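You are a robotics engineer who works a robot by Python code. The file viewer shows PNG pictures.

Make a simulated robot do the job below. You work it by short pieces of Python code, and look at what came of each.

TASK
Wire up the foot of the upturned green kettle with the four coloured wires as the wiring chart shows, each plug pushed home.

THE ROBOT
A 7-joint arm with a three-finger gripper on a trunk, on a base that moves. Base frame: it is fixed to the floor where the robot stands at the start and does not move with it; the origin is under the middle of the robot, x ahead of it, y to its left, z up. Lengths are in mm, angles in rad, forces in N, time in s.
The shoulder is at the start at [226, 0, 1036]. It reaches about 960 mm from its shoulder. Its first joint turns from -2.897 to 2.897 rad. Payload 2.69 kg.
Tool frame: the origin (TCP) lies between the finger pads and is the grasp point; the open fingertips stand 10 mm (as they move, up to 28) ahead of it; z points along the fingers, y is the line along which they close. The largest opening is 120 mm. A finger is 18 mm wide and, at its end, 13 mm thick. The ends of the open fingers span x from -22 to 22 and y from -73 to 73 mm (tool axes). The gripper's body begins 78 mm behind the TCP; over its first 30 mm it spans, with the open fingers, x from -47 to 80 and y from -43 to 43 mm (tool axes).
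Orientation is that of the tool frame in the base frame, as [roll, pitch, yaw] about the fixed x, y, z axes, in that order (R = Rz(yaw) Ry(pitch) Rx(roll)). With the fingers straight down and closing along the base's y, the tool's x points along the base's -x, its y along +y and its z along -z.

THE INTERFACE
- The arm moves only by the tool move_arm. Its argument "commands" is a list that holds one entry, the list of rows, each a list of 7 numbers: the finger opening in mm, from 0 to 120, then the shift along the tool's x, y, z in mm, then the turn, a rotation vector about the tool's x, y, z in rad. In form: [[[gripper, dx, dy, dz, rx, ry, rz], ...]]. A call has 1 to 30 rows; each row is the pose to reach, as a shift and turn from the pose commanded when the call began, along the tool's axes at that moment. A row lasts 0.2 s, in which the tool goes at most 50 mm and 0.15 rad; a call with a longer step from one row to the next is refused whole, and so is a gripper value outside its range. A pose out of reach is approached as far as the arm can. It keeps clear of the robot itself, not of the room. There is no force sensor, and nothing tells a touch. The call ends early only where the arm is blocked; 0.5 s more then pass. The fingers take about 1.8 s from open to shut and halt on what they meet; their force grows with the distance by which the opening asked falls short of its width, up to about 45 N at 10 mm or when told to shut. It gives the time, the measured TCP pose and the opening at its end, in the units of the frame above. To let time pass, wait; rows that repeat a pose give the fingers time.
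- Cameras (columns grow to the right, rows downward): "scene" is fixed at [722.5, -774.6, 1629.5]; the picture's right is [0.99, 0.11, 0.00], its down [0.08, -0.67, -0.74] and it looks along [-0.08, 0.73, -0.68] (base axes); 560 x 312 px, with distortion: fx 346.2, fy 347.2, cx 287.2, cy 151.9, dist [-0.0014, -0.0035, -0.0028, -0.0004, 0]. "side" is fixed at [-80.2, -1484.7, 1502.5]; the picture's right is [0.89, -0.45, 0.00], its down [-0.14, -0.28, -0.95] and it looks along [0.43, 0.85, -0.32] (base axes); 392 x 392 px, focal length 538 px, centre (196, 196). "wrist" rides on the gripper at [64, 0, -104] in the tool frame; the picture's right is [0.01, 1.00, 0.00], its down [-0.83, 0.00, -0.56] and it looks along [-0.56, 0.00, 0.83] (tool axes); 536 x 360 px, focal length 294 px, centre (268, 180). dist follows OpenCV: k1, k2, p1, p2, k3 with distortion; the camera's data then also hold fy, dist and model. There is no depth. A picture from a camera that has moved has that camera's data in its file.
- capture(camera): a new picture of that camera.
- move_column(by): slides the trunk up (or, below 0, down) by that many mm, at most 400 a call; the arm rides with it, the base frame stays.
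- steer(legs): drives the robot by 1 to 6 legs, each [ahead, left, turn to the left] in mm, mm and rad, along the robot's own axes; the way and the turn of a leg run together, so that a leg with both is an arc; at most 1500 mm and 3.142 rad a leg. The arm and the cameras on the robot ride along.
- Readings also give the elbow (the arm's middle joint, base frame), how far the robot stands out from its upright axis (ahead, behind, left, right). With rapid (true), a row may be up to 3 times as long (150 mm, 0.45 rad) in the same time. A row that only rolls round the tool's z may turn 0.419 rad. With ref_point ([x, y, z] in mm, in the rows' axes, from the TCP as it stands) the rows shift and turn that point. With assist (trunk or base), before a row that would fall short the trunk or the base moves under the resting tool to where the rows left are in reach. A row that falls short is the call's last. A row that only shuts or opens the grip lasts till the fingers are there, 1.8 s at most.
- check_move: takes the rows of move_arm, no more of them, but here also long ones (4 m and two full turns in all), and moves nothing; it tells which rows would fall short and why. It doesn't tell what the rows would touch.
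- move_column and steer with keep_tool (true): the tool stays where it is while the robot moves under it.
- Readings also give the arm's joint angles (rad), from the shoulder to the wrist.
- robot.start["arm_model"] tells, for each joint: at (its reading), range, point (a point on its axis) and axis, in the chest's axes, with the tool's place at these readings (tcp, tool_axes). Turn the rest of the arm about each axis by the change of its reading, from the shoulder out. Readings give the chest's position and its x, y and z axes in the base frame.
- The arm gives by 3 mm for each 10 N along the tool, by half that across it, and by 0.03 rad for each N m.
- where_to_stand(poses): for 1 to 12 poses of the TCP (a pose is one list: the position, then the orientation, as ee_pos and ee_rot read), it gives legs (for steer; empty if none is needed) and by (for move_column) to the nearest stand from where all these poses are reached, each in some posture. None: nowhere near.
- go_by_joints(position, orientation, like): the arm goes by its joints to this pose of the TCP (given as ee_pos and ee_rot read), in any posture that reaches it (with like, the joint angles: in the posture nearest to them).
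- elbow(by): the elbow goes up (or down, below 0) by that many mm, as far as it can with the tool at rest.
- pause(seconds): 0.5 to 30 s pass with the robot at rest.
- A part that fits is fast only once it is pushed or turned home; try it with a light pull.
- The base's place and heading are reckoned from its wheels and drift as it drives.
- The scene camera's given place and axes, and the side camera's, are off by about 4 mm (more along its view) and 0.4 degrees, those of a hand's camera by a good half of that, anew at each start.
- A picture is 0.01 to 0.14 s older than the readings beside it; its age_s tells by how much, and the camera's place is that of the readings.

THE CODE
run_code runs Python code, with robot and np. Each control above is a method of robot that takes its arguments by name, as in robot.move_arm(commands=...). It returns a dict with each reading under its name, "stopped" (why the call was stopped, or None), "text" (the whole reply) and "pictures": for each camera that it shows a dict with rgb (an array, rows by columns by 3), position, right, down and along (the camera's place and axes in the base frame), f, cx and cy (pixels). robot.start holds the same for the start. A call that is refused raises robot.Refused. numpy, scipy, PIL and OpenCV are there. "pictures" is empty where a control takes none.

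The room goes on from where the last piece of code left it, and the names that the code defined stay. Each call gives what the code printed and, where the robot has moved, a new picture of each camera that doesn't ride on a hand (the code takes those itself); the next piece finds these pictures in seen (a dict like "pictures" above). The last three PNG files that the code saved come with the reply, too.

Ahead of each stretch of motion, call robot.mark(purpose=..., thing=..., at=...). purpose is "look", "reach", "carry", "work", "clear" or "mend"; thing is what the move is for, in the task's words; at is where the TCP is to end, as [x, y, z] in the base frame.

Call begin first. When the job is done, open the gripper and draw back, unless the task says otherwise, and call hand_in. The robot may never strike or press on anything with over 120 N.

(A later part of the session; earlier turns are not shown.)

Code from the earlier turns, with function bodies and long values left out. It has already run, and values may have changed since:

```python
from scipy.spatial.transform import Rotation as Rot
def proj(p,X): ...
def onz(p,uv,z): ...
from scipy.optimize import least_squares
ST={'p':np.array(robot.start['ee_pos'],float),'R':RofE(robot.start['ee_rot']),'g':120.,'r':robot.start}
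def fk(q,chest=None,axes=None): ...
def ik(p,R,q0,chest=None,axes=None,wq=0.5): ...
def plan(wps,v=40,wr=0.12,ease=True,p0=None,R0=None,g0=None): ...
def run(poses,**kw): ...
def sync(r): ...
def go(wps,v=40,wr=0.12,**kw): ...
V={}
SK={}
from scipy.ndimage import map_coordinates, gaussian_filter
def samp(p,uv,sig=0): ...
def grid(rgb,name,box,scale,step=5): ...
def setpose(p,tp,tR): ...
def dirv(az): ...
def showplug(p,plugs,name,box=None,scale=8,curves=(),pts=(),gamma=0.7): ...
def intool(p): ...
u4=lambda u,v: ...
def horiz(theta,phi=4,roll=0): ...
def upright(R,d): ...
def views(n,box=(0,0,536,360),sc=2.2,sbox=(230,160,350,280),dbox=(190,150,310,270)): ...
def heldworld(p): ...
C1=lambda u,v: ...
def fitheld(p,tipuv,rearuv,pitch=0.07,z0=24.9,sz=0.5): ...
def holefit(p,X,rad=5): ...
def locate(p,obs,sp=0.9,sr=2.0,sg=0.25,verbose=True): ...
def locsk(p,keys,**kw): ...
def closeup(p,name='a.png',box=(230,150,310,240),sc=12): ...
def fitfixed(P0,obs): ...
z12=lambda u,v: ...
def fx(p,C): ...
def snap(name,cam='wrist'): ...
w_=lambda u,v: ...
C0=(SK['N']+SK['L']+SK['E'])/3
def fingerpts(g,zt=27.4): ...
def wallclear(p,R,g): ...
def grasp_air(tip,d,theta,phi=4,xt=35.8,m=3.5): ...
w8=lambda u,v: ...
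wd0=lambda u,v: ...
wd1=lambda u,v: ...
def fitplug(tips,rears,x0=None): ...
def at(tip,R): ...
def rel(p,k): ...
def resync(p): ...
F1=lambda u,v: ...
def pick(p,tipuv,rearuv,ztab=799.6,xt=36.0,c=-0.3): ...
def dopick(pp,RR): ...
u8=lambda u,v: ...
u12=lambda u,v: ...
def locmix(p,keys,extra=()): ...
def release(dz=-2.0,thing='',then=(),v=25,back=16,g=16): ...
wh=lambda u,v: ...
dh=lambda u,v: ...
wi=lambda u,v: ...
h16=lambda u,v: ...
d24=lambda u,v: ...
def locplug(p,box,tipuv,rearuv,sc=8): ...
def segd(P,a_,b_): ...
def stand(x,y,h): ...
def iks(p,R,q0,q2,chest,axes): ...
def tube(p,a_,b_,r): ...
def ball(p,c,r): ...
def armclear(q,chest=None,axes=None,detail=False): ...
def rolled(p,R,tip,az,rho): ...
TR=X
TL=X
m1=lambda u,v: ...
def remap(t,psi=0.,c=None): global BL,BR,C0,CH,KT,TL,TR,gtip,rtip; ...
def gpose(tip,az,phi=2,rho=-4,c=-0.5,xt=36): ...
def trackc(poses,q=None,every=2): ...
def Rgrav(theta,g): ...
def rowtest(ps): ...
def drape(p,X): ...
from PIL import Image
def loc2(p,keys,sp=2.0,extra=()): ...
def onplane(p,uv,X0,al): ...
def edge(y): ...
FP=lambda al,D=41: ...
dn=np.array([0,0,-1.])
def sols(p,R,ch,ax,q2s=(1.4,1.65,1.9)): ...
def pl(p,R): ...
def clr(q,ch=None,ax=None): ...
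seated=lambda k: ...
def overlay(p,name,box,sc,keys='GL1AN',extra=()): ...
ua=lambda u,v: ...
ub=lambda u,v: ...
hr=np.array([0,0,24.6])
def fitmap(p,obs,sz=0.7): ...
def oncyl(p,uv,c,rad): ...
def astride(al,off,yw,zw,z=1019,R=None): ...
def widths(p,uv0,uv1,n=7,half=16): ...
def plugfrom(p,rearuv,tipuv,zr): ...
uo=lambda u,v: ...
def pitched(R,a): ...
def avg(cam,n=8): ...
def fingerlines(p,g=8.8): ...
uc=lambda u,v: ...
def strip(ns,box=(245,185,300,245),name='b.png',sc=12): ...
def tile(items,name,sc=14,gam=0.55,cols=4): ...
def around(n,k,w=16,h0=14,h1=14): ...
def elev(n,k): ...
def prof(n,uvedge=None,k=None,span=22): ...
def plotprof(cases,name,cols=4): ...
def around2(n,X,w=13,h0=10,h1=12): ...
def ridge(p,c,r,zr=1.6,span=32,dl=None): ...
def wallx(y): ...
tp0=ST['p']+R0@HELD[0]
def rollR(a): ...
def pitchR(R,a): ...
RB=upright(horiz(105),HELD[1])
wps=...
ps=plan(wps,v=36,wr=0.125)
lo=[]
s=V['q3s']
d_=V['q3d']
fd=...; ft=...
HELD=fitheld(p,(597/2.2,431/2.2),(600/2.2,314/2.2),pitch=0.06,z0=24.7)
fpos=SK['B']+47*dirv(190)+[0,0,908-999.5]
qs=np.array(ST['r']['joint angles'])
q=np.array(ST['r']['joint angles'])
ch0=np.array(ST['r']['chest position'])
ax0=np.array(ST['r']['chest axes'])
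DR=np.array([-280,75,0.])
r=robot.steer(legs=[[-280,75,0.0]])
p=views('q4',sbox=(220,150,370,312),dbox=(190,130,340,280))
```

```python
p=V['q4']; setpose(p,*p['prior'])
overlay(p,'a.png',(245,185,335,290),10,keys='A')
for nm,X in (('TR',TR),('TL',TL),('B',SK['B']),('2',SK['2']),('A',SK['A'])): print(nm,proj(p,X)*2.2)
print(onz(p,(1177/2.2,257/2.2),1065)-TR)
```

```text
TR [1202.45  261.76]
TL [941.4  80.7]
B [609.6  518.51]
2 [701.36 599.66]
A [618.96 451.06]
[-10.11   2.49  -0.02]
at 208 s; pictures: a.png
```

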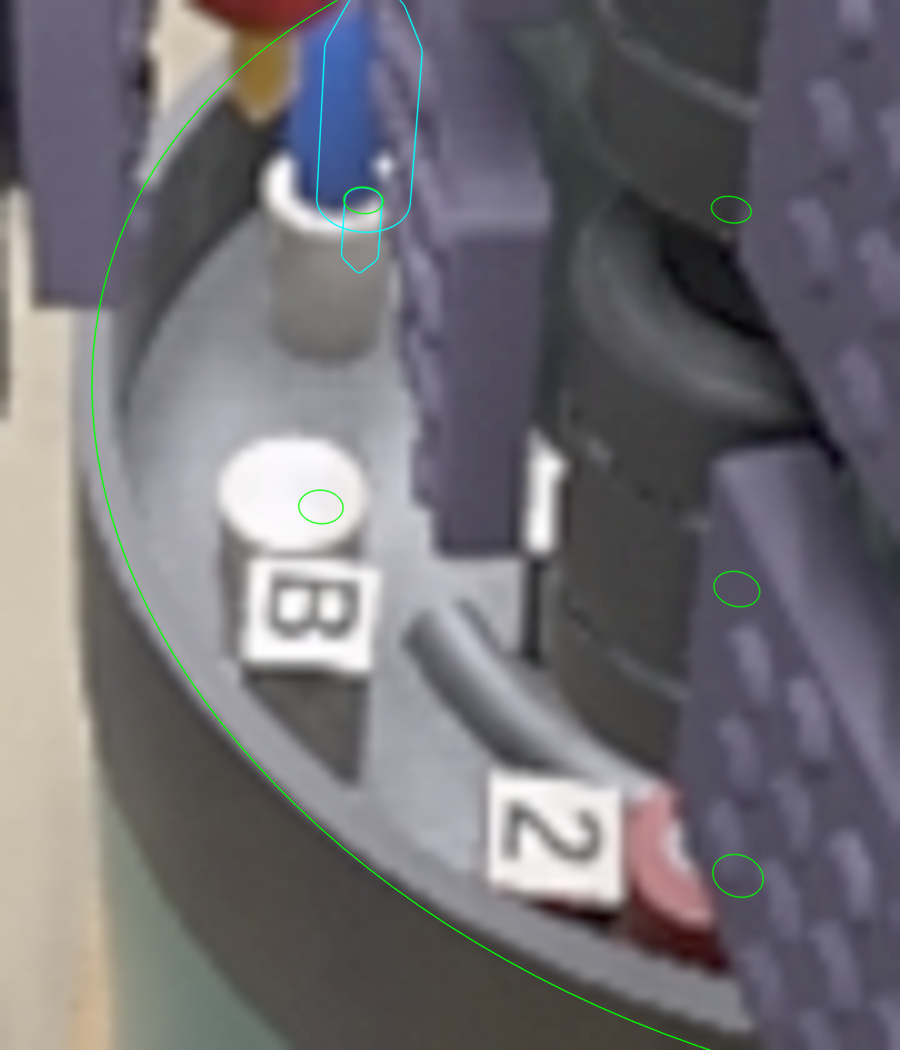

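```python
p=V['q4']; ud=lambda u,v:np.array([245+u/10,185+v/10])
x=fitmap(p,[(SK['B'],ud(293,492)),(SK['A'],ud(332,182)),(SK['2'],ud(706,857))]); remap(x[:2],x[2]/1000)
s=V['q4s']; d_=V['q4d']
ft,fd=fitplug([(s,(220+267/7,150+622/7)),(d_,(190+423/7,130+578/7)),(p,(492/2.2,600/2.2))],[(s,(220+272/7,150+555/7)),(d_,(190+428/7,130+482/7))])
drape(p,ft-34.3*fd); print(fd)
RB=upright(horiz(105),HELD[1])
def plugclear(P_,R_,g,keys):
    X=P_+fingerpts(g)@R_.T; out={}
    for k in keys:
        m=X[:,2]<SK[k][2]+45; out[k]=round(float(np.linalg.norm((X[m]-SK[k])[:,:2],axis=1).min()-4.75),1) if m.any() else 99
    return out
Pf=at(SK['B']-[0,0,10],RB)[0]; print(plugclear(Pf,RB,16,'AL1N'),wallclear(Pf,RB,9.3))
```

```text
[-3.11  0.99  5.36  0.38] [-0.2 -0.1  0.3  0.5 -0.1 -0.2  0.2  0.2]
fit [ 632.92 -398.95 1016.01    0.1    -0.08   -0.99] [ 3.64  1.5   1.39  0.41 -1.47 -1.34  0.67  0.11 -0.56  1.56]
free rear [ 629.55 -396.19 1050.03] offset 38 dir 178 dz -79 tool [-78.44 -37.26  40.51]
[ 0.1  -0.08 -0.99]
{'A': 32.5, 'L': 10.9, '1': 25.2, 'N': 38.1} (np.float64(-36.58823341488874), array([-22.  ,  17.65,  27.4 ]))
at 208 s; pictures: none, as the robot has not moved
```

```python
wps=[at(SK['B']+[2,-16,45],RB),at(SK['B']+[0,-2,18],RB),at(SK['B']+[0,0,10],RB)]
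robot.mark(purpose='carry',thing='red plug to socket B',at=[float(x) for x in wps[-1][0]])
go(wps,v=20)
p=snap('q5'); grid(p['rgb'],'a.png',(0,0,536,360),2.2); closeup(p,'b.png',box=(220,110,320,240),sc=8)
```

```text
t 210.1 pos [ 662.3 -362.9 1045.9] err [-1.27 -0.55 -0.18] roterr(mrad) [5.11 4.07 5.07] g 9.0 stopped None
  q [1.084, 1.482, -1.428, 1.637, -0.192, 1.306, -1.407] elbow [401.5, -744.1, 1007.9] chest [100.6, -444.1, 1037.6]
at 210 s; pictures: scene, side, a.png, b.png
```

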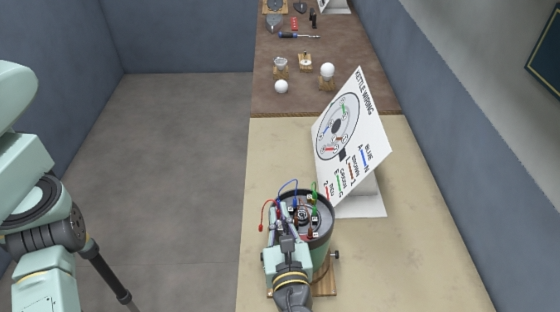

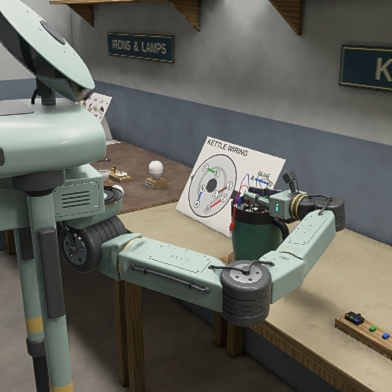

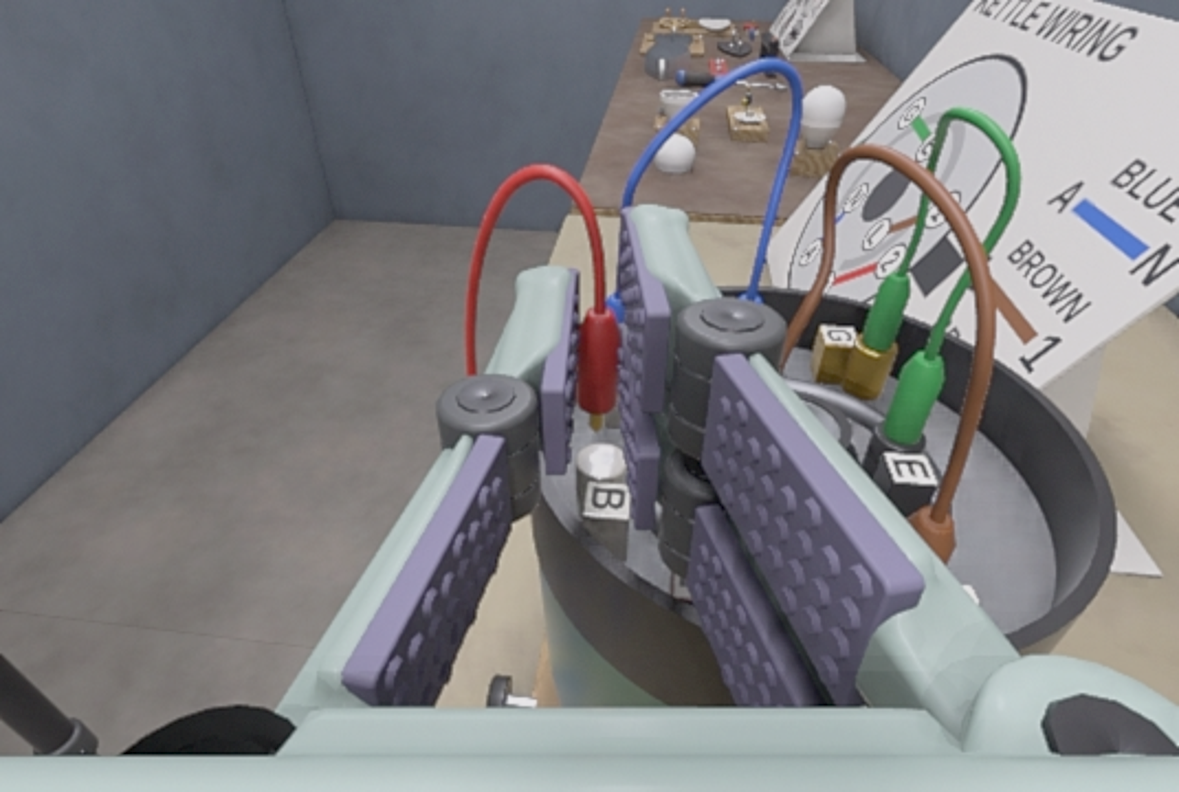

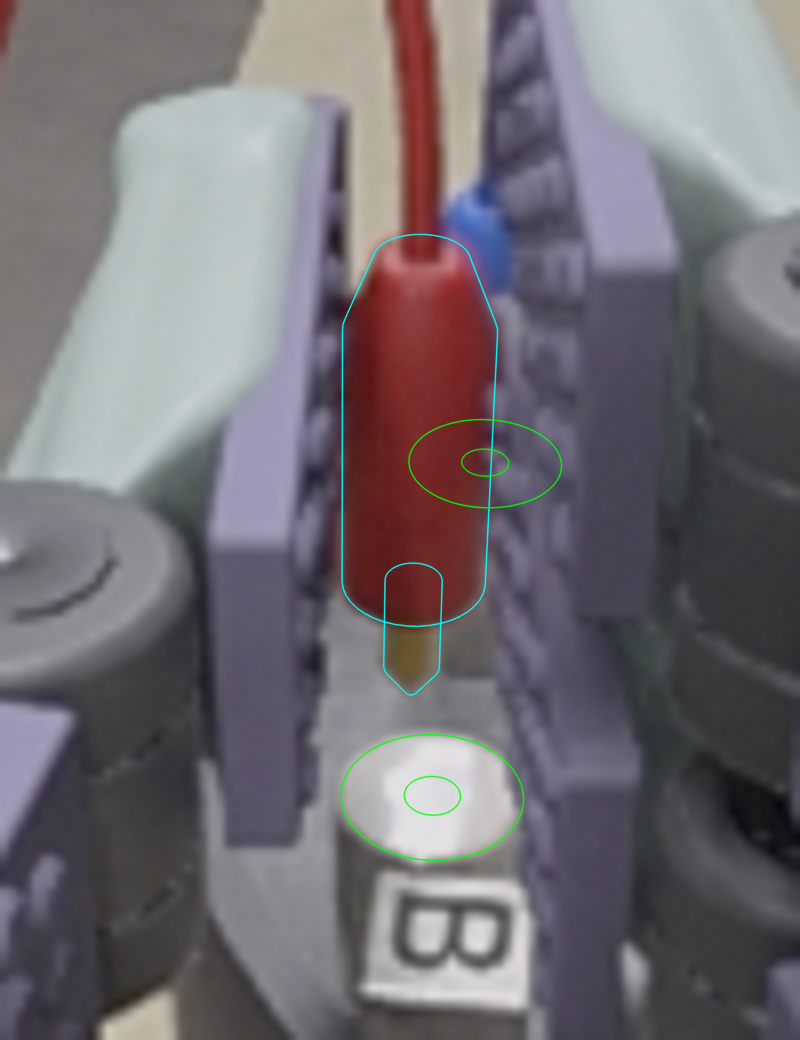

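```python
p=V['q5']; p['rgb']=avg('wrist',6)['rgb']; setpose(p,*p['prior'])
def discfit(p,X,rad=6.5,a0=0,a1=360):
    from scipy.optimize import minimize
    t=np.radians(np.linspace(a0,a1,40)); ring=np.stack([np.cos(t),np.sin(t),0*t],1)
    f=lambda d:samp(p,proj(p,X+[d[0],d[1],0]+(rad+0.5)*ring)).mean()-samp(p,proj(p,X+[d[0],d[1],0]+(rad-0.5)*ring)).mean()
    b=min(((f((a_,b_)),a_,b_) for a_ in np.arange(-2,2.1,0.4) for b_ in np.arange(-2,2.1,0.4)))
    s=minimize(f,b[1:],method='Nelder-Mead',options={'xatol':0.01,'initial_simplex':np.array(b[1:])+np.array([[0,0],[.2,0],[0,.2]])}); return proj(p,X+[s.x[0],s.x[1],0]),-s.fun,s.x
h,s_,dx=discfit(p,SK['B'],a0=60,a1=330); print(h,s_,dx)
locate(p,[(SK['B'],h),(SK['G']+hr,np.array([901/2.2,276/2.2])),(SK['N']+hr,np.array([752/2.2,296/2.2]))],sp=1.2,sg=0.35); e=rel(p,'B')
overlay(p,'a.png',(360,110,450,240),9,keys='GE1')
for k in 'GE':
    a=ridge(p,SK[k]+[0,0,24.0],3.1); b=ridge(p,SK[k]-[0,0,0.3],6.3); print(k,'H %.2f'%(a[0]-b[0]),'rear %.2f (%.0f) el %.0f'%a,'sock %.2f (%.0f) el %.0f'%b)
```

```text
[273.88 209.73] 62.83796209936156 [-0.03 -0.25]
pose shift [-0.07  0.75 -1.04 -0.32  0.11 -1.7 ] resid [-0.05 -0.75  0.52 -0.44 -0.43  1.26]

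tip-socket [-1.67  0.27  8.81] offset [-1.5   0.14 -1.31]
G H 0.72 rear -0.12 (14) el 24 sock -0.84 (56) el 30
E H 0.76 rear 0.16 (13) el 30 sock -0.60 (15) el 36
at 211 s; pictures: a.png
```

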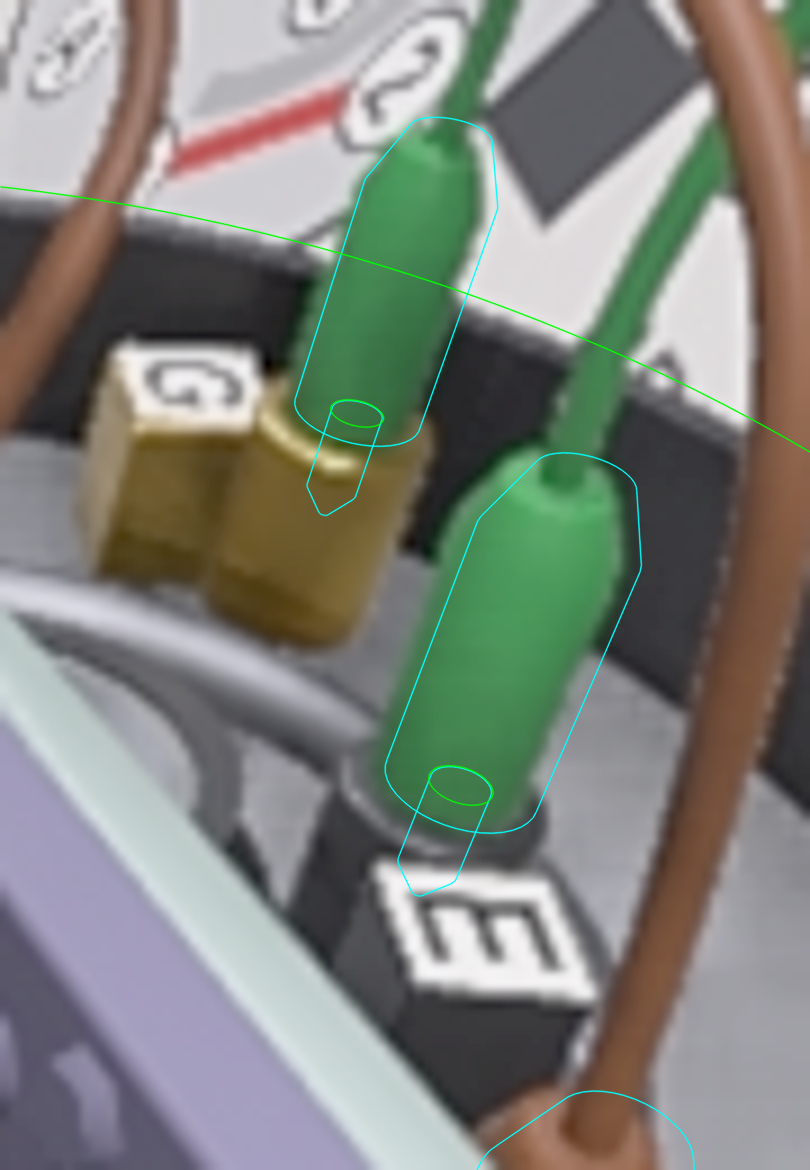

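```python
p=V['q5']; setpose(p,*p['prior'])
ue=lambda u,v:np.array([360+u/9,110+v/9])
locate(p,[(SK['B'],h),(SK['G']+hr,ue(444,142)),(SK['G'],ue(346,412)),(SK['E'],ue(446,786))],sp=1.2,sr=3,sg=0.4); e=rel(p,'B')
tipc=ST['p']+ST['R']@HELD[0]; dR=Rot.from_matrix(upright(p['tR'],HELD[1])@p['tR'].T); print(dR.as_rotvec())
t1=tipc-np.array([0.85*e[0],0.85*e[1],e[2]-2.2])
robot.mark(purpose='carry',thing='red plug into socket B',at=[float(x) for x in at(t1,ST['R'])[0]])
go([at(t1,ST['R'])],v=3)
p=snap('q6'); h,s_,dx=discfit(p,SK['B'],a0=130,a1=330); print(h,s_,dx); locate(p,[(SK['B'],h)],sp=1.2); e=rel(p,'B'); closeup(p)
```

```text
pose shift [ 0.26 -0.18  0.27 -2.48  1.03 -2.07] resid [-0.15 -0.42 -0.43 -0.12  0.25  0.51  0.35  0.12]

tip-socket [-1.37 -0.74 10.07] offset [-1.17 -0.79 -0.  ]
[-0. -0. -0.]
t 212.9 pos [ 664.  -362.6 1036.8] err [-0.74 -0.87 -1.41] roterr(mrad) [3.39 2.97 5.08] g 9.0 stopped None
  q [1.079, 1.47, -1.436, 1.63, -0.202, 1.307, -1.415] elbow [400.9, -742.4, 1006.3] chest [100.6, -444.1, 1037.6]
[271.04 198.51] 69.63787957718893 [ 0.52 -0.52]
pose shift [-0.43  0.17  0.31  0.04  0.05  0.02] resid [-0.01 -0.01]

tip-socket [-0.04  0.79  0.87] offset [-1.05  0.06 -1.36]
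at 213 s; pictures: scene, side, a.png
```

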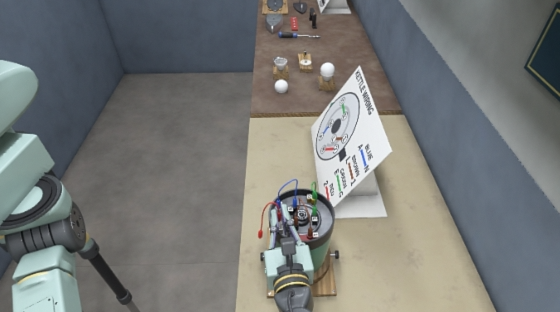

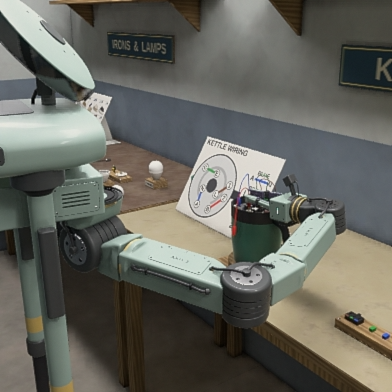

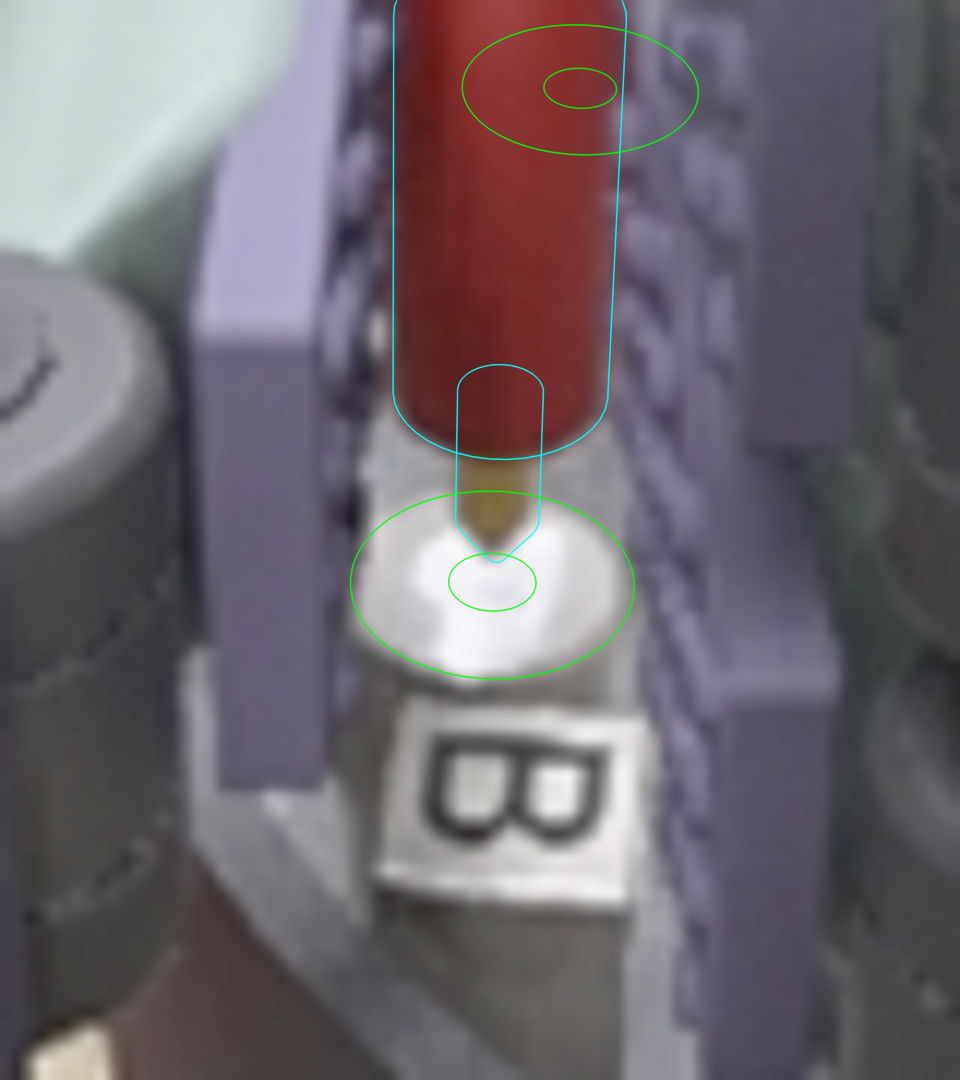

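```python
P0=ST['p'].copy(); dl=np.array([0.1,-0.8,0])
robot.mark(purpose='work',thing='red plug into socket B',at=[float(x) for x in P0+dl+[0,0,-6]])
run([(P0+dl+[0,0,-z],ST['R'],3) for z in (0.3,1.8,3.8,6.0)])
p=snap('q7'); h,s_,dx=discfit(p,SK['B'],a0=170,a1=350); print(h,s_,dx); locate(p,[(SK['B'],h)],sp=1.2); e=rel(p,'B'); closeup(p)
```

```text
t 214.0 pos [ 663.8 -362.9 1031.7] err [-1.04 -0.37 -0.51] roterr(mrad) [7.41 1.12 0.2 ] g 9.0 stopped None
  q [1.082, 1.457, -1.442, 1.634, -0.209, 1.307, -1.422] elbow [400.5, -743.8, 1002.6] chest [100.6, -444.0, 1037.6]
[271.71 191.28] 63.20061973556108 [-0.04  0.06]
pose shift [ 0.03 -0.02 -0.03 -0.   -0.   -0.  ] resid [0. 0.]

tip-socket [-0.15  0.13 -3.79] offset [-1.35  0.04 -0.11]
at 214 s; pictures: scene, side, a.png
```

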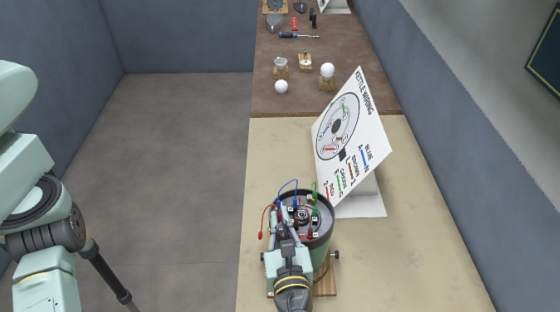

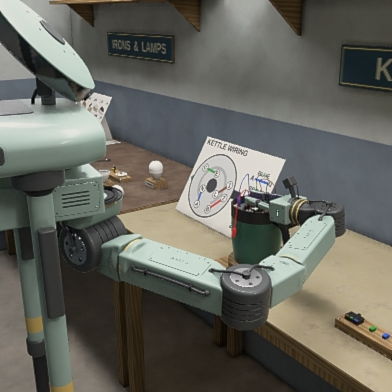

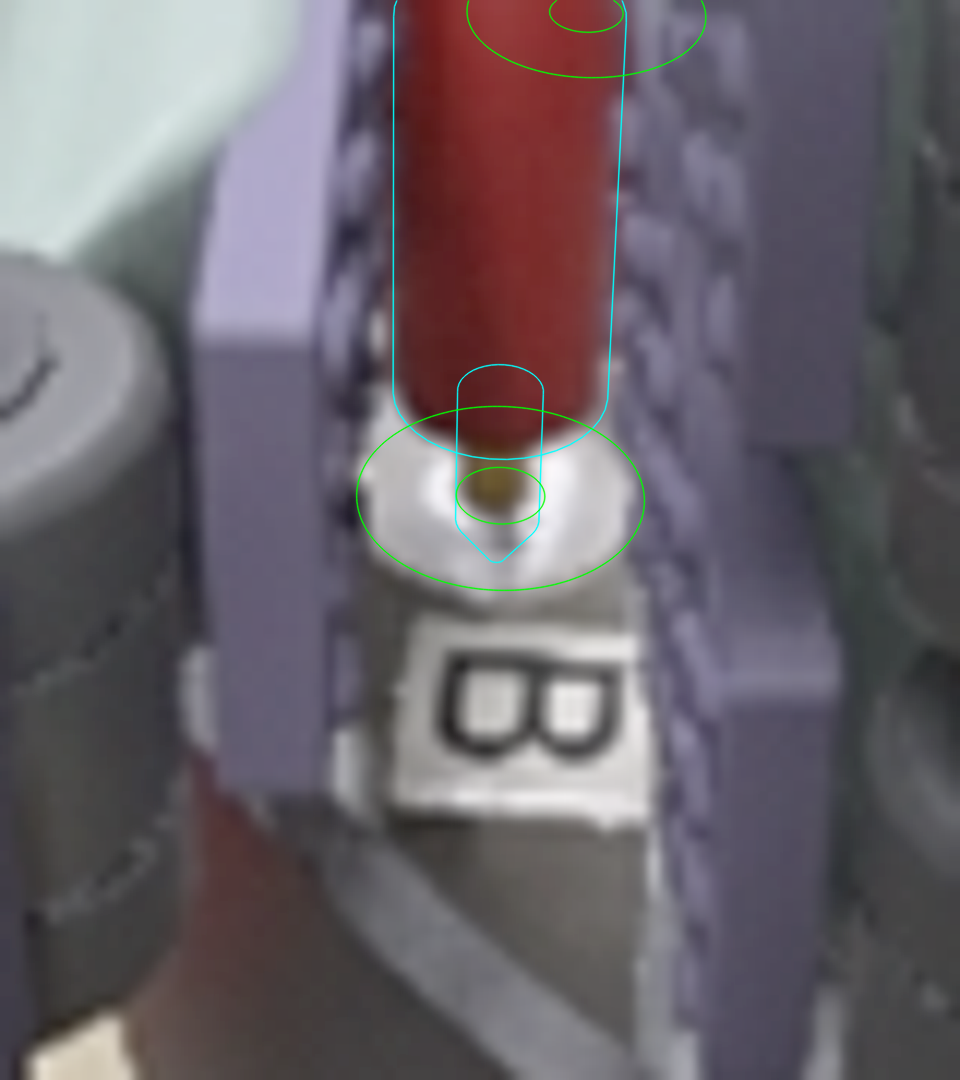

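```python
P0=ST['p'].copy()
robot.mark(purpose='work',thing='red plug into socket B',at=[float(x) for x in P0+[0,0,-6.2]])
go([(P0+[0.1,0,-11.5],None,None)],v=2.5)
p=snap('q8'); h,s_,dx=discfit(p,SK['B'],a0=215,a1=345); print(h,s_,dx); locate(p,[(SK['B'],h)],sp=1.2); e=rel(p,'B'); closeup(p,box=(230,140,310,230))
```

```text
t 215.5 pos [ 663.7 -362.  1026.1] err [-1.24  0.53  5.39] roterr(mrad) [10.28 -2.49 -0.64] g 9.0 stopped None
  q [1.086, 1.461, -1.461, 1.635, -0.199, 1.302, -1.445] elbow [398.1, -745.9, 1002.2] chest [100.1, -444.5, 1037.5]
[271.59 182.33] 28.25577811132129 [0.25 0.84]
pose shift [-0.36 -0.37 -0.36 -0.05  0.02  0.03] resid [-0.01  0.01]

tip-socket [ -0.06   0.77 -10.37] offset [-1.53  0.54  4.74]
at 216 s; pictures: scene, side, a.png
```

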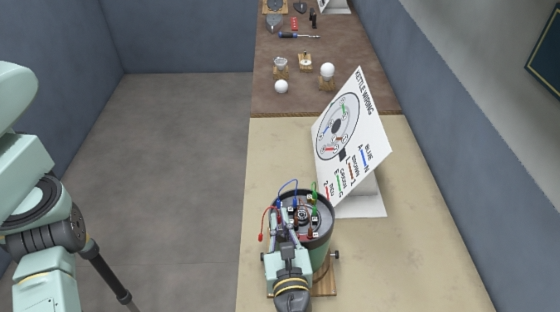

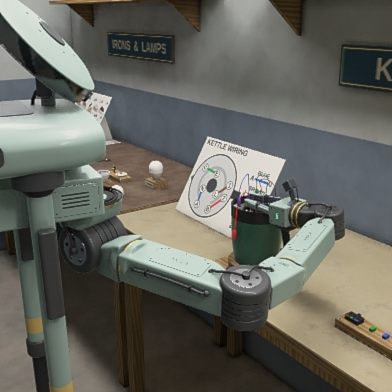

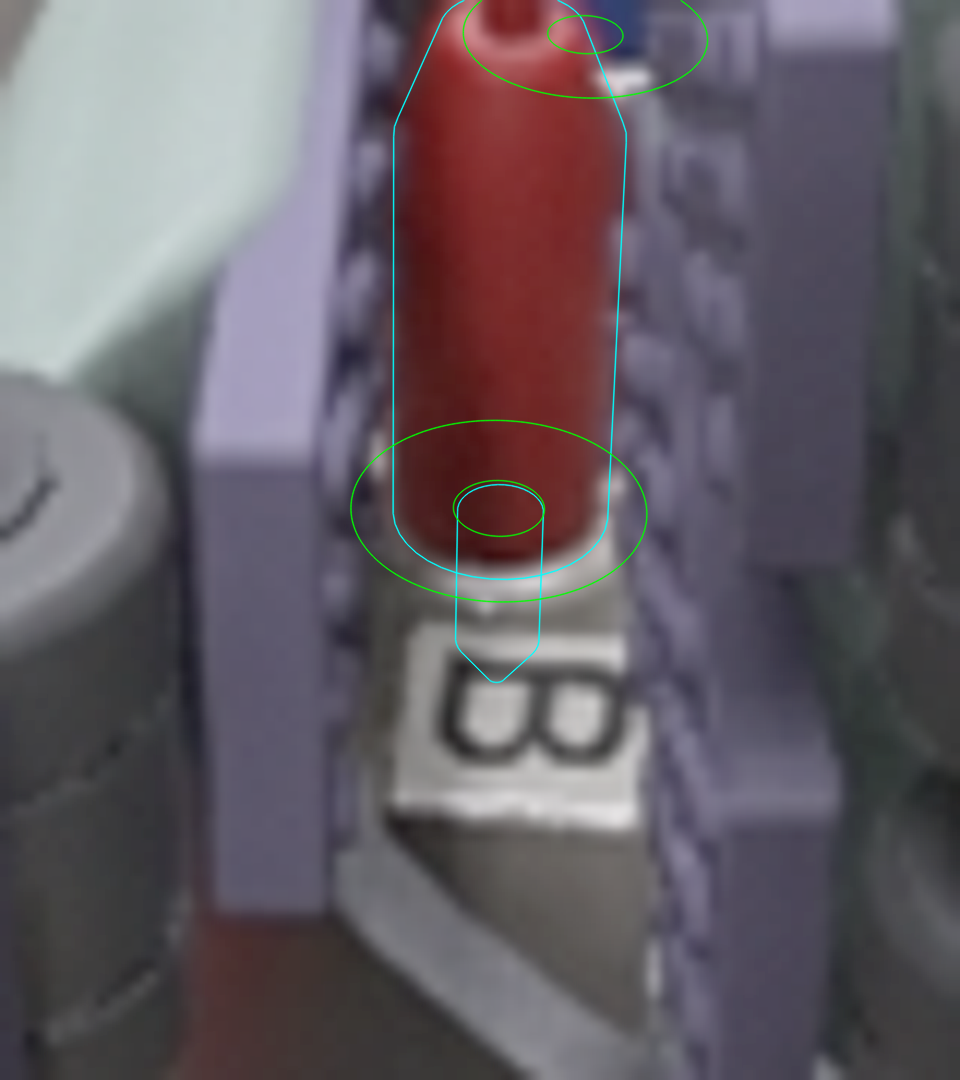

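```python
P0=ST['p'].copy()
robot.mark(purpose='work',thing='red plug in socket B, light pull',at=[float(x) for x in P0+[0,0,5.2]])
go([(P0+[0,0,8.8],None,None)],v=3)
p=snap('q9'); h,s_,dx=discfit(p,SK['B'],a0=215,a1=345); print(h,s_,dx); locate(p,[(SK['B'],h)],sp=1.2); e=rel(p,'B'); strip(['q8','q9'],box=(245,160,300,220))
s=avg('scene',4); d_=avg('side',4); V['q9s']=s; V['q9d']=d_
grid(s['rgb'],'a.png',(240,180,310,260),12); grid(d_['rgb'],'c.png',(215,180,275,250),14)
```

```text
t 216.9 pos [ 664.  -362.  1025.9] err [-0.94  0.53 -3.61] roterr(mrad) [-6.34  0.44  3.03] g 9.4 stopped None
  q [1.084, 1.473, -1.456, 1.634, -0.204, 1.306, -1.433] elbow [396.9, -741.8, 1004.1] chest [100.4, -443.1, 1037.3]
[272.12 183.28] 22.563568216870138 [0.77 0.02]
pose shift [-0.73 -0.12  0.08 -0.    0.06  0.05] resid [-0.02 -0.  ]

tip-socket [-0.25  0.03 -9.35] offset [-1.51  0.44 -2.65]
at 217 s; pictures: scene, side, b.png, a.png, c.png
```

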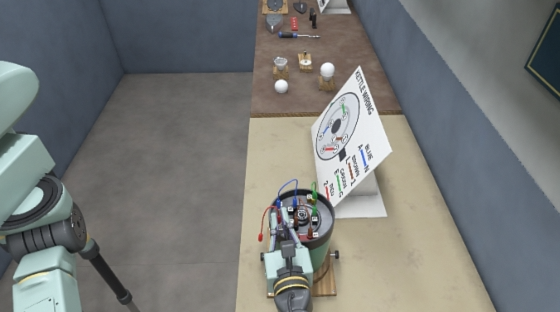

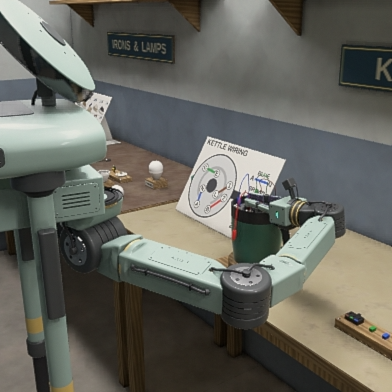

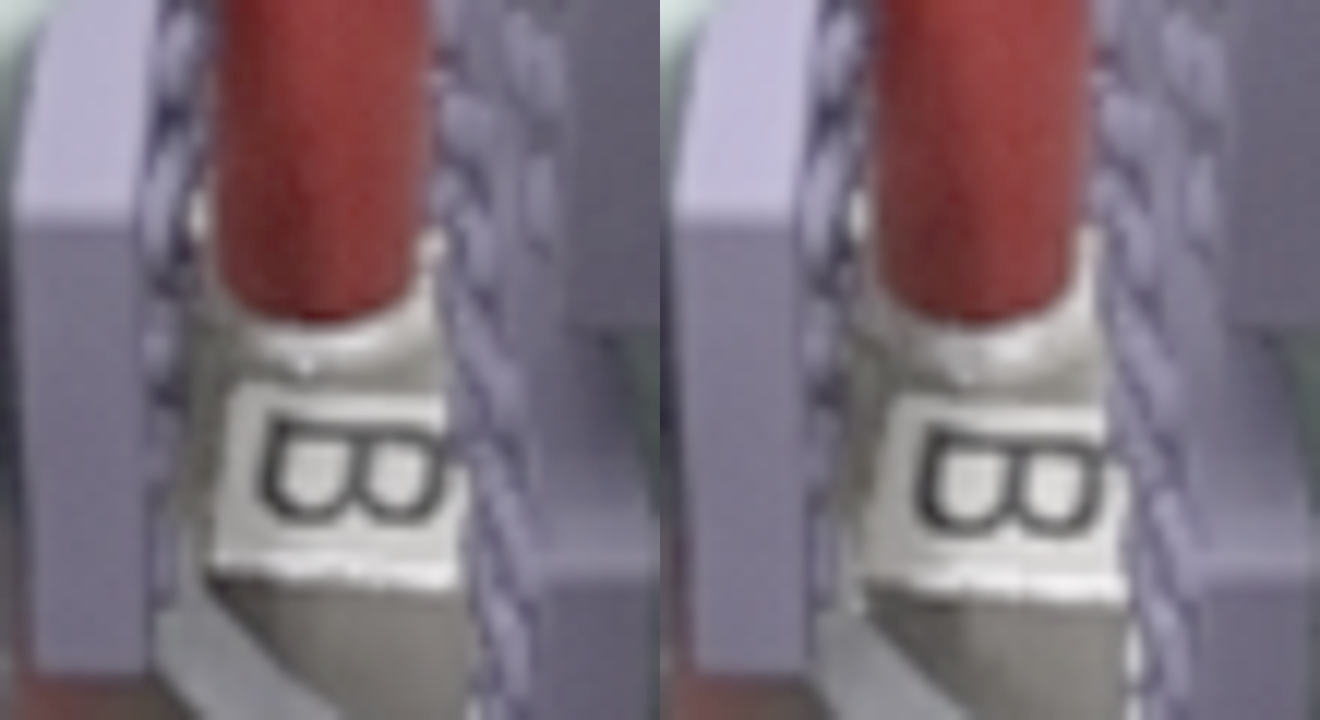

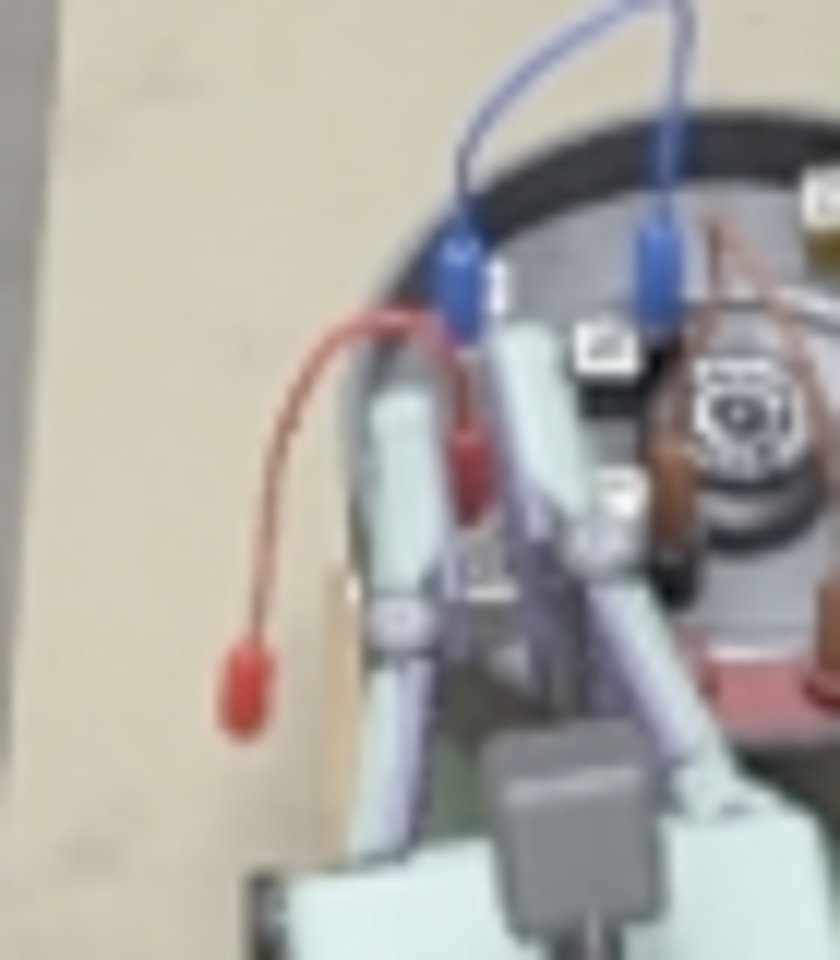

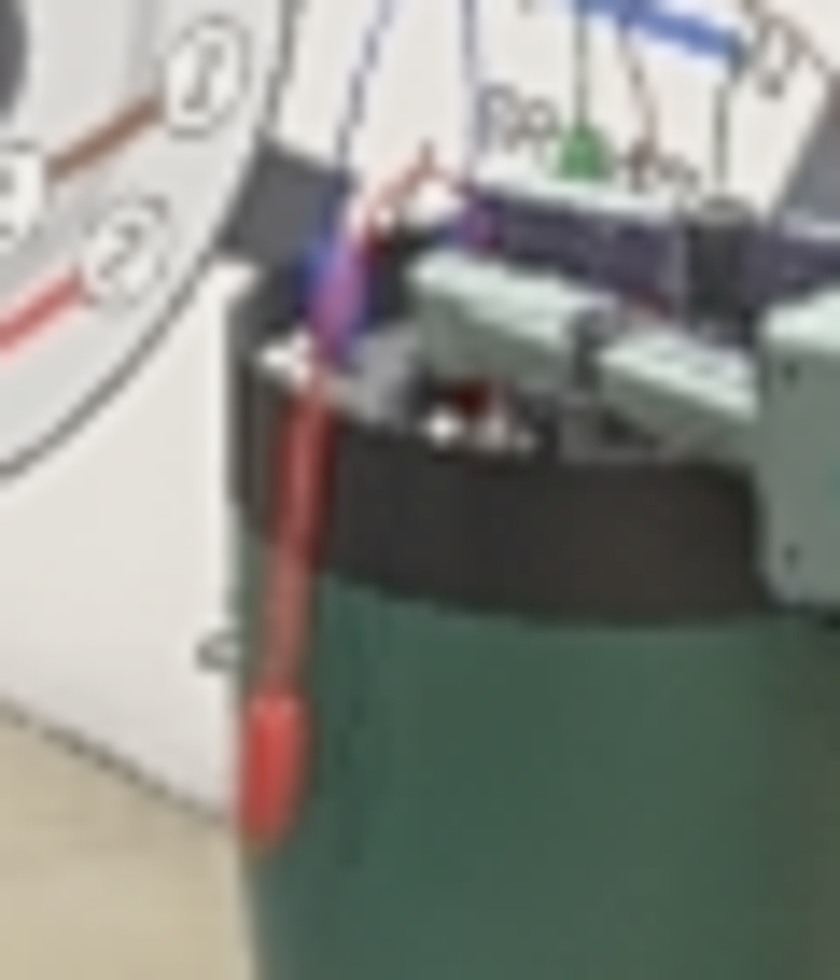

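```python
P0=ST['p'].copy()
robot.mark(purpose='work',thing='red plug in socket B, light pull',at=[float(x) for x in P0+[0,0,-3.4]])
run([(P0+[0,0,1.2],ST['R'],3)])
p=snap('q10'); h,s_,dx=discfit(p,SK['B'],a0=215,a1=345); print(h,s_,dx); locate(p,[(SK['B'],h)],sp=1.2); e=rel(p,'B'); strip(['q8','q9','q10'],box=(252,170,292,220))
def shift(n0,n1,box):
    f=lambda n:V[n]['rgb'].astype(np.float32).mean(2)
    T=f(n0)[box[1]:box[3],box[0]:box[2]]; Y,X=np.mgrid[box[1]:box[3],box[0]:box[2]]; I=f(n1)
    def r(x):
        w=map_coordinates(I,[Y+x[1],X+x[0]],order=3); return ((w-w.mean())/w.std()-(T-T.mean())/T.std()).ravel()
    x0=min(((np.sum(r((a,b))**2),a,b) for a in range(-2,3) for b in range(-4,5)))[1:]
    return least_squares(r,np.array(x0,float),diff_step=None,x_scale=1).x
for n in ('q9','q10'): print(n,'label',shift('q8',n,(265,194,280,206)),'plug rear',shift('q8',n,(267,139,279,148)))
```

```text
t 217.3 pos [ 664.8 -361.8 1029. ] err [-0.14  0.73 -1.71] roterr(mrad) [-7.61  0.96  8.  ] g 9.4 stopped None
  q [1.08, 1.475, -1.454, 1.632, -0.204, 1.307, -1.429] elbow [400.6, -744.4, 1007.2] chest [100.3, -443.3, 1037.4]
[272.21 185.84] 24.531221295556904 [ 1.15 -0.6 ]
pose shift [-1.01  0.1   0.42  0.03  0.09  0.06] resid [-0.02 -0.01]

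tip-socket [-0.39  0.21 -7.79] offset [-1.56  0.71 -2.24]
q9 label [-0.34  1.01] plug rear [0.07 0.04]
q10 label [-0.79  3.37] plug rear [0.11 0.13]
at 217 s; pictures: scene, side, b.png
```

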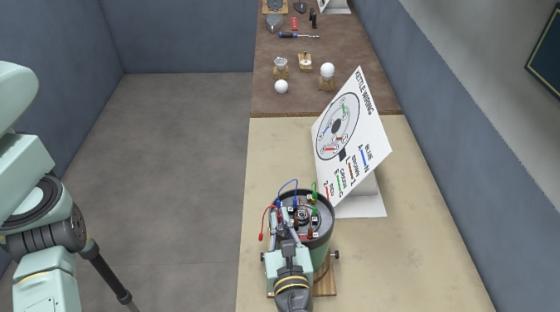

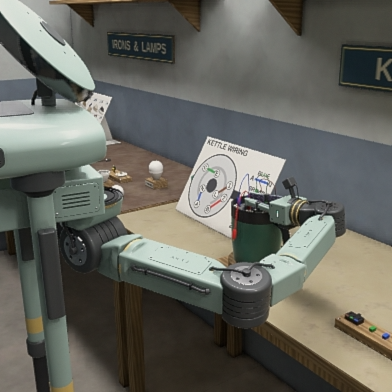

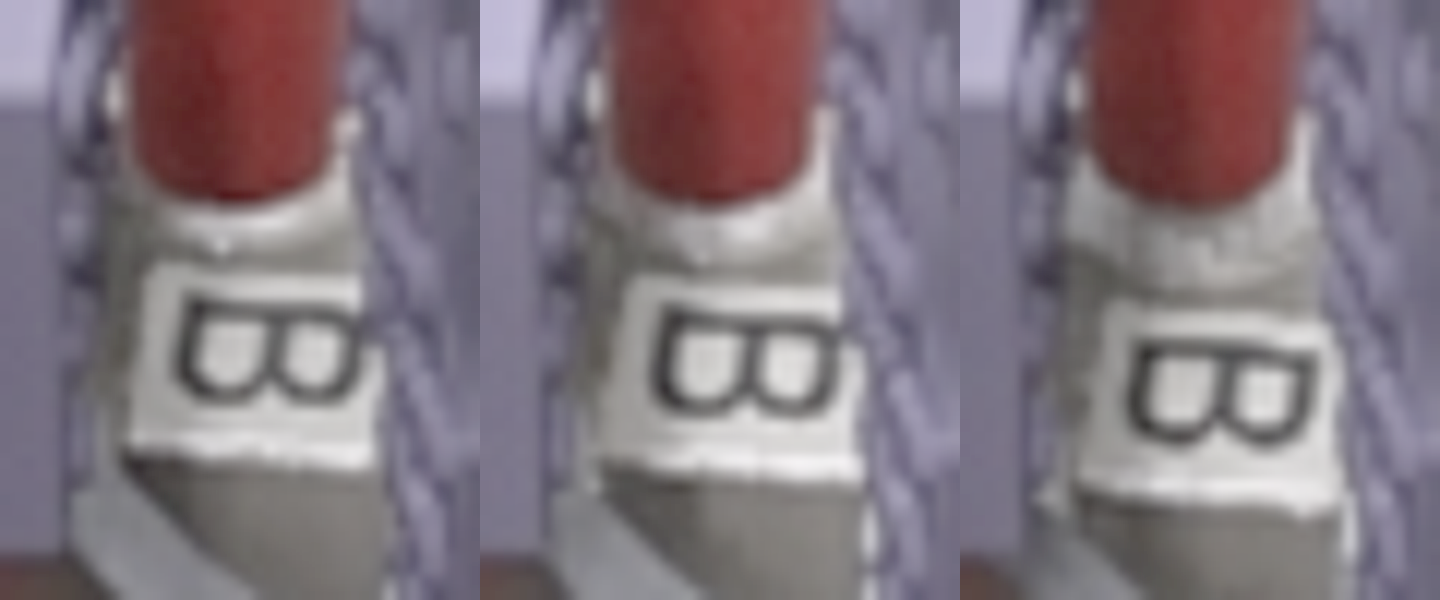

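```python
P0=ST['p'].copy()
robot.mark(purpose='mend',thing='red plug, lift clear of socket B and press again',at=[float(x) for x in P0+[0,0,9]])
go([(P0+[0,0,14],None,None),(P0+[0,-0.2,8.6],None,None)],v=4)
p=snap('q11'); h,s_,dx=discfit(p,SK['B'],a0=130,a1=330); print(h,s_,dx); locate(p,[(SK['B'],h)],sp=1.2); e=rel(p,'B'); closeup(p,box=(230,135,310,225))
print(shift('q6','q11',(267,139,279,148)))
```

```text
t 219.0 pos [ 664.5 -362.  1039.1] err [-0.44  0.73 -0.21] roterr(mrad) [-0.78 -0.06  1.13] g 9.4 stopped None
  q [1.08, 1.482, -1.436, 1.63, -0.195, 1.307, -1.417] elbow [398.7, -741.9, 1010.1] chest [100.1, -443.4, 1037.5]
[270.79 198.78] 76.75836559856884 [0.16 0.88]
pose shift [-0.27 -0.43 -0.4  -0.07  0.02  0.03] resid [-0.01  0.01]

tip-socket [ 0.51 -0.88  2.64] offset [-0.89 -0.43 -0.54]
[0.14 0.34]
at 219 s; pictures: scene, side, a.png
```

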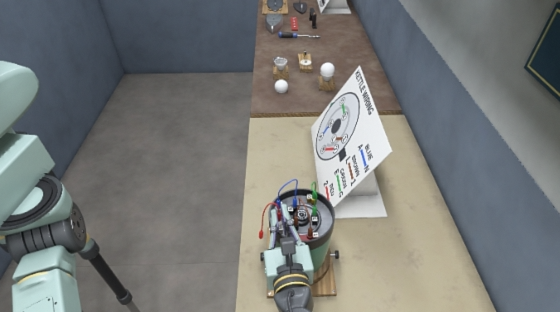

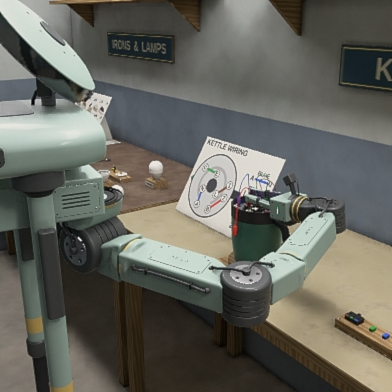

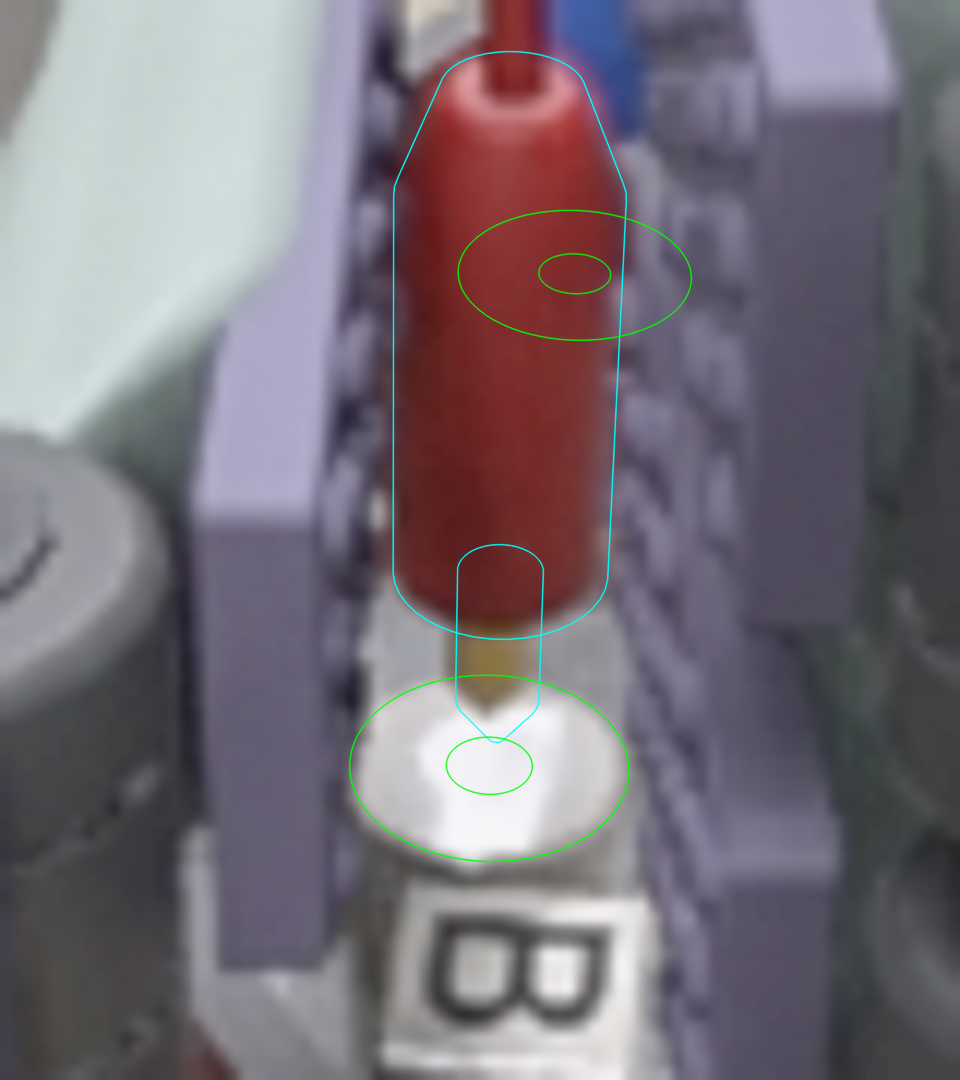

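```python
uf=lambda u,v:np.array([230+u/12,135+v/12])
a_=np.hstack([np.array(Image.fromarray(V[n]['rgb']).crop((255,135,290,205)).resize((35*10,700),Image.BICUBIC)) for n in ('q3','q6','q7','q11')])
Image.fromarray(np.clip(255*(a_/255.)**0.6,0,255).astype(np.uint8)).save('a.png')
for n in ('q5','q6','q7','q8','q9','q10','q11'): print(n,'rear',shift('q6',n,(268,140,278,147)),'shoulder',shift('q6',n,(264,183,279,189)))
q=intool(p); print(proj(q,HELD[0]),proj(q,HELD[0]-34.3*HELD[1]))
```

```text
q5 rear [-0.02 -0.05] shoulder [-0.05 -0.03]
q6 rear [0. 0.] shoulder [0. 0.]
q7 rear [0.01 0.26] shoulder [-0.2  -0.85]
q8 rear [0.03 0.25] shoulder [-0.57 -1.39]
q9 rear [0.11 0.34] shoulder [-1.11 -1.46]
q10 rear [0.14 0.43] shoulder [-0.86 -0.94]
q11 rear [0.13 0.4 ] shoulder [-0.3  -0.91]
[271.36 196.39] [272.73 142.36]
at 219 s; pictures: a.png
```

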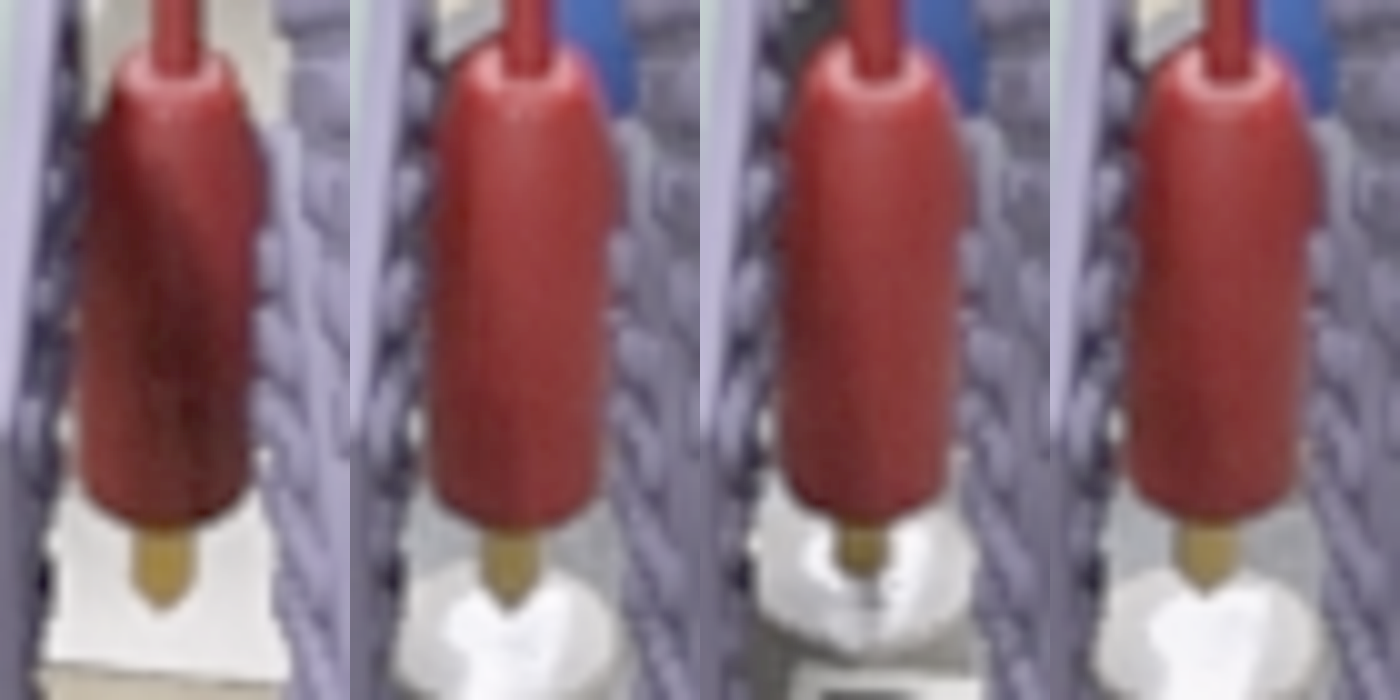

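```python
p=V['q11']
HELD0=HELD
HELD=fitheld(p,uf(487,722),proj(intool(p),HELD0[0]-34.3*HELD0[1])+[0.1,0.4],pitch=0.115,z0=24.9)
def align(ref,new,patches,sp=1.5,sr=3.,init=None):
    """pose of picture new from planar patches (pixel boxes of ref, height z)"""
    f=lambda p:p['rgb'].astype(float)@[0.299,0.587,0.114]; I=f(new); T=[]
    from scipy.ndimage import gaussian_filter
    for box,z in patches:
        Y,X=np.mgrid[box[1]:box[3],box[0]:box[2]]; P=np.array([onz(ref,(u+.5,v+.5),z) for u,v in zip(X.ravel(),Y.ravel())]); T.append((P,Y.ravel(),X.ravel()))
    x=np.zeros(6)
    for sg in (2.0,0.7):
        A=gaussian_filter(f(ref),sg); B=gaussian_filter(I,sg)
        def r(d):
            setpose(new,new['prior'][0]+d[:3],Rot.from_rotvec(d[3:]/1000).as_matrix()@new['prior'][1]); out=[d[:3]/sp,d[3:]/sr]
            for P,Y,X in T:
                uv=proj(new,P); w=map_coordinates(B,[uv[:,1]-.5,uv[:,0]-.5],order=3,prefilter=False); t=map_coordinates(A,[Y,X],order=3,prefilter=False)
                out.append(((w-w.mean())/w.std()-(t-t.mean())/t.std())*1.5)
            return np.concatenate(out)
        s=least_squares(r,x+1e-3,diff_step=None,x_scale=1.0,jac='3-point'); x=s.x
    r(x); print('align',x,'rms %.2f'%(np.sqrt(np.mean(s.fun[6:]**2))/1.5))
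grid(p['rgb'],'a.png',(240,110,470,250),5)
setpose(p,*p['prior']); print(heldworld(p)[1],upright(p['tR'],HELD[1])[:,2])
```

```text
held [-34.66  -0.6   28.03  -0.02   0.11] [ 0.   -0.14 -0.    0.11 -0.14 -0.06]
[-0.02  0.04 -1.  ] [-0.26  0.96 -0.11]
at 219 s; pictures: a.png
```

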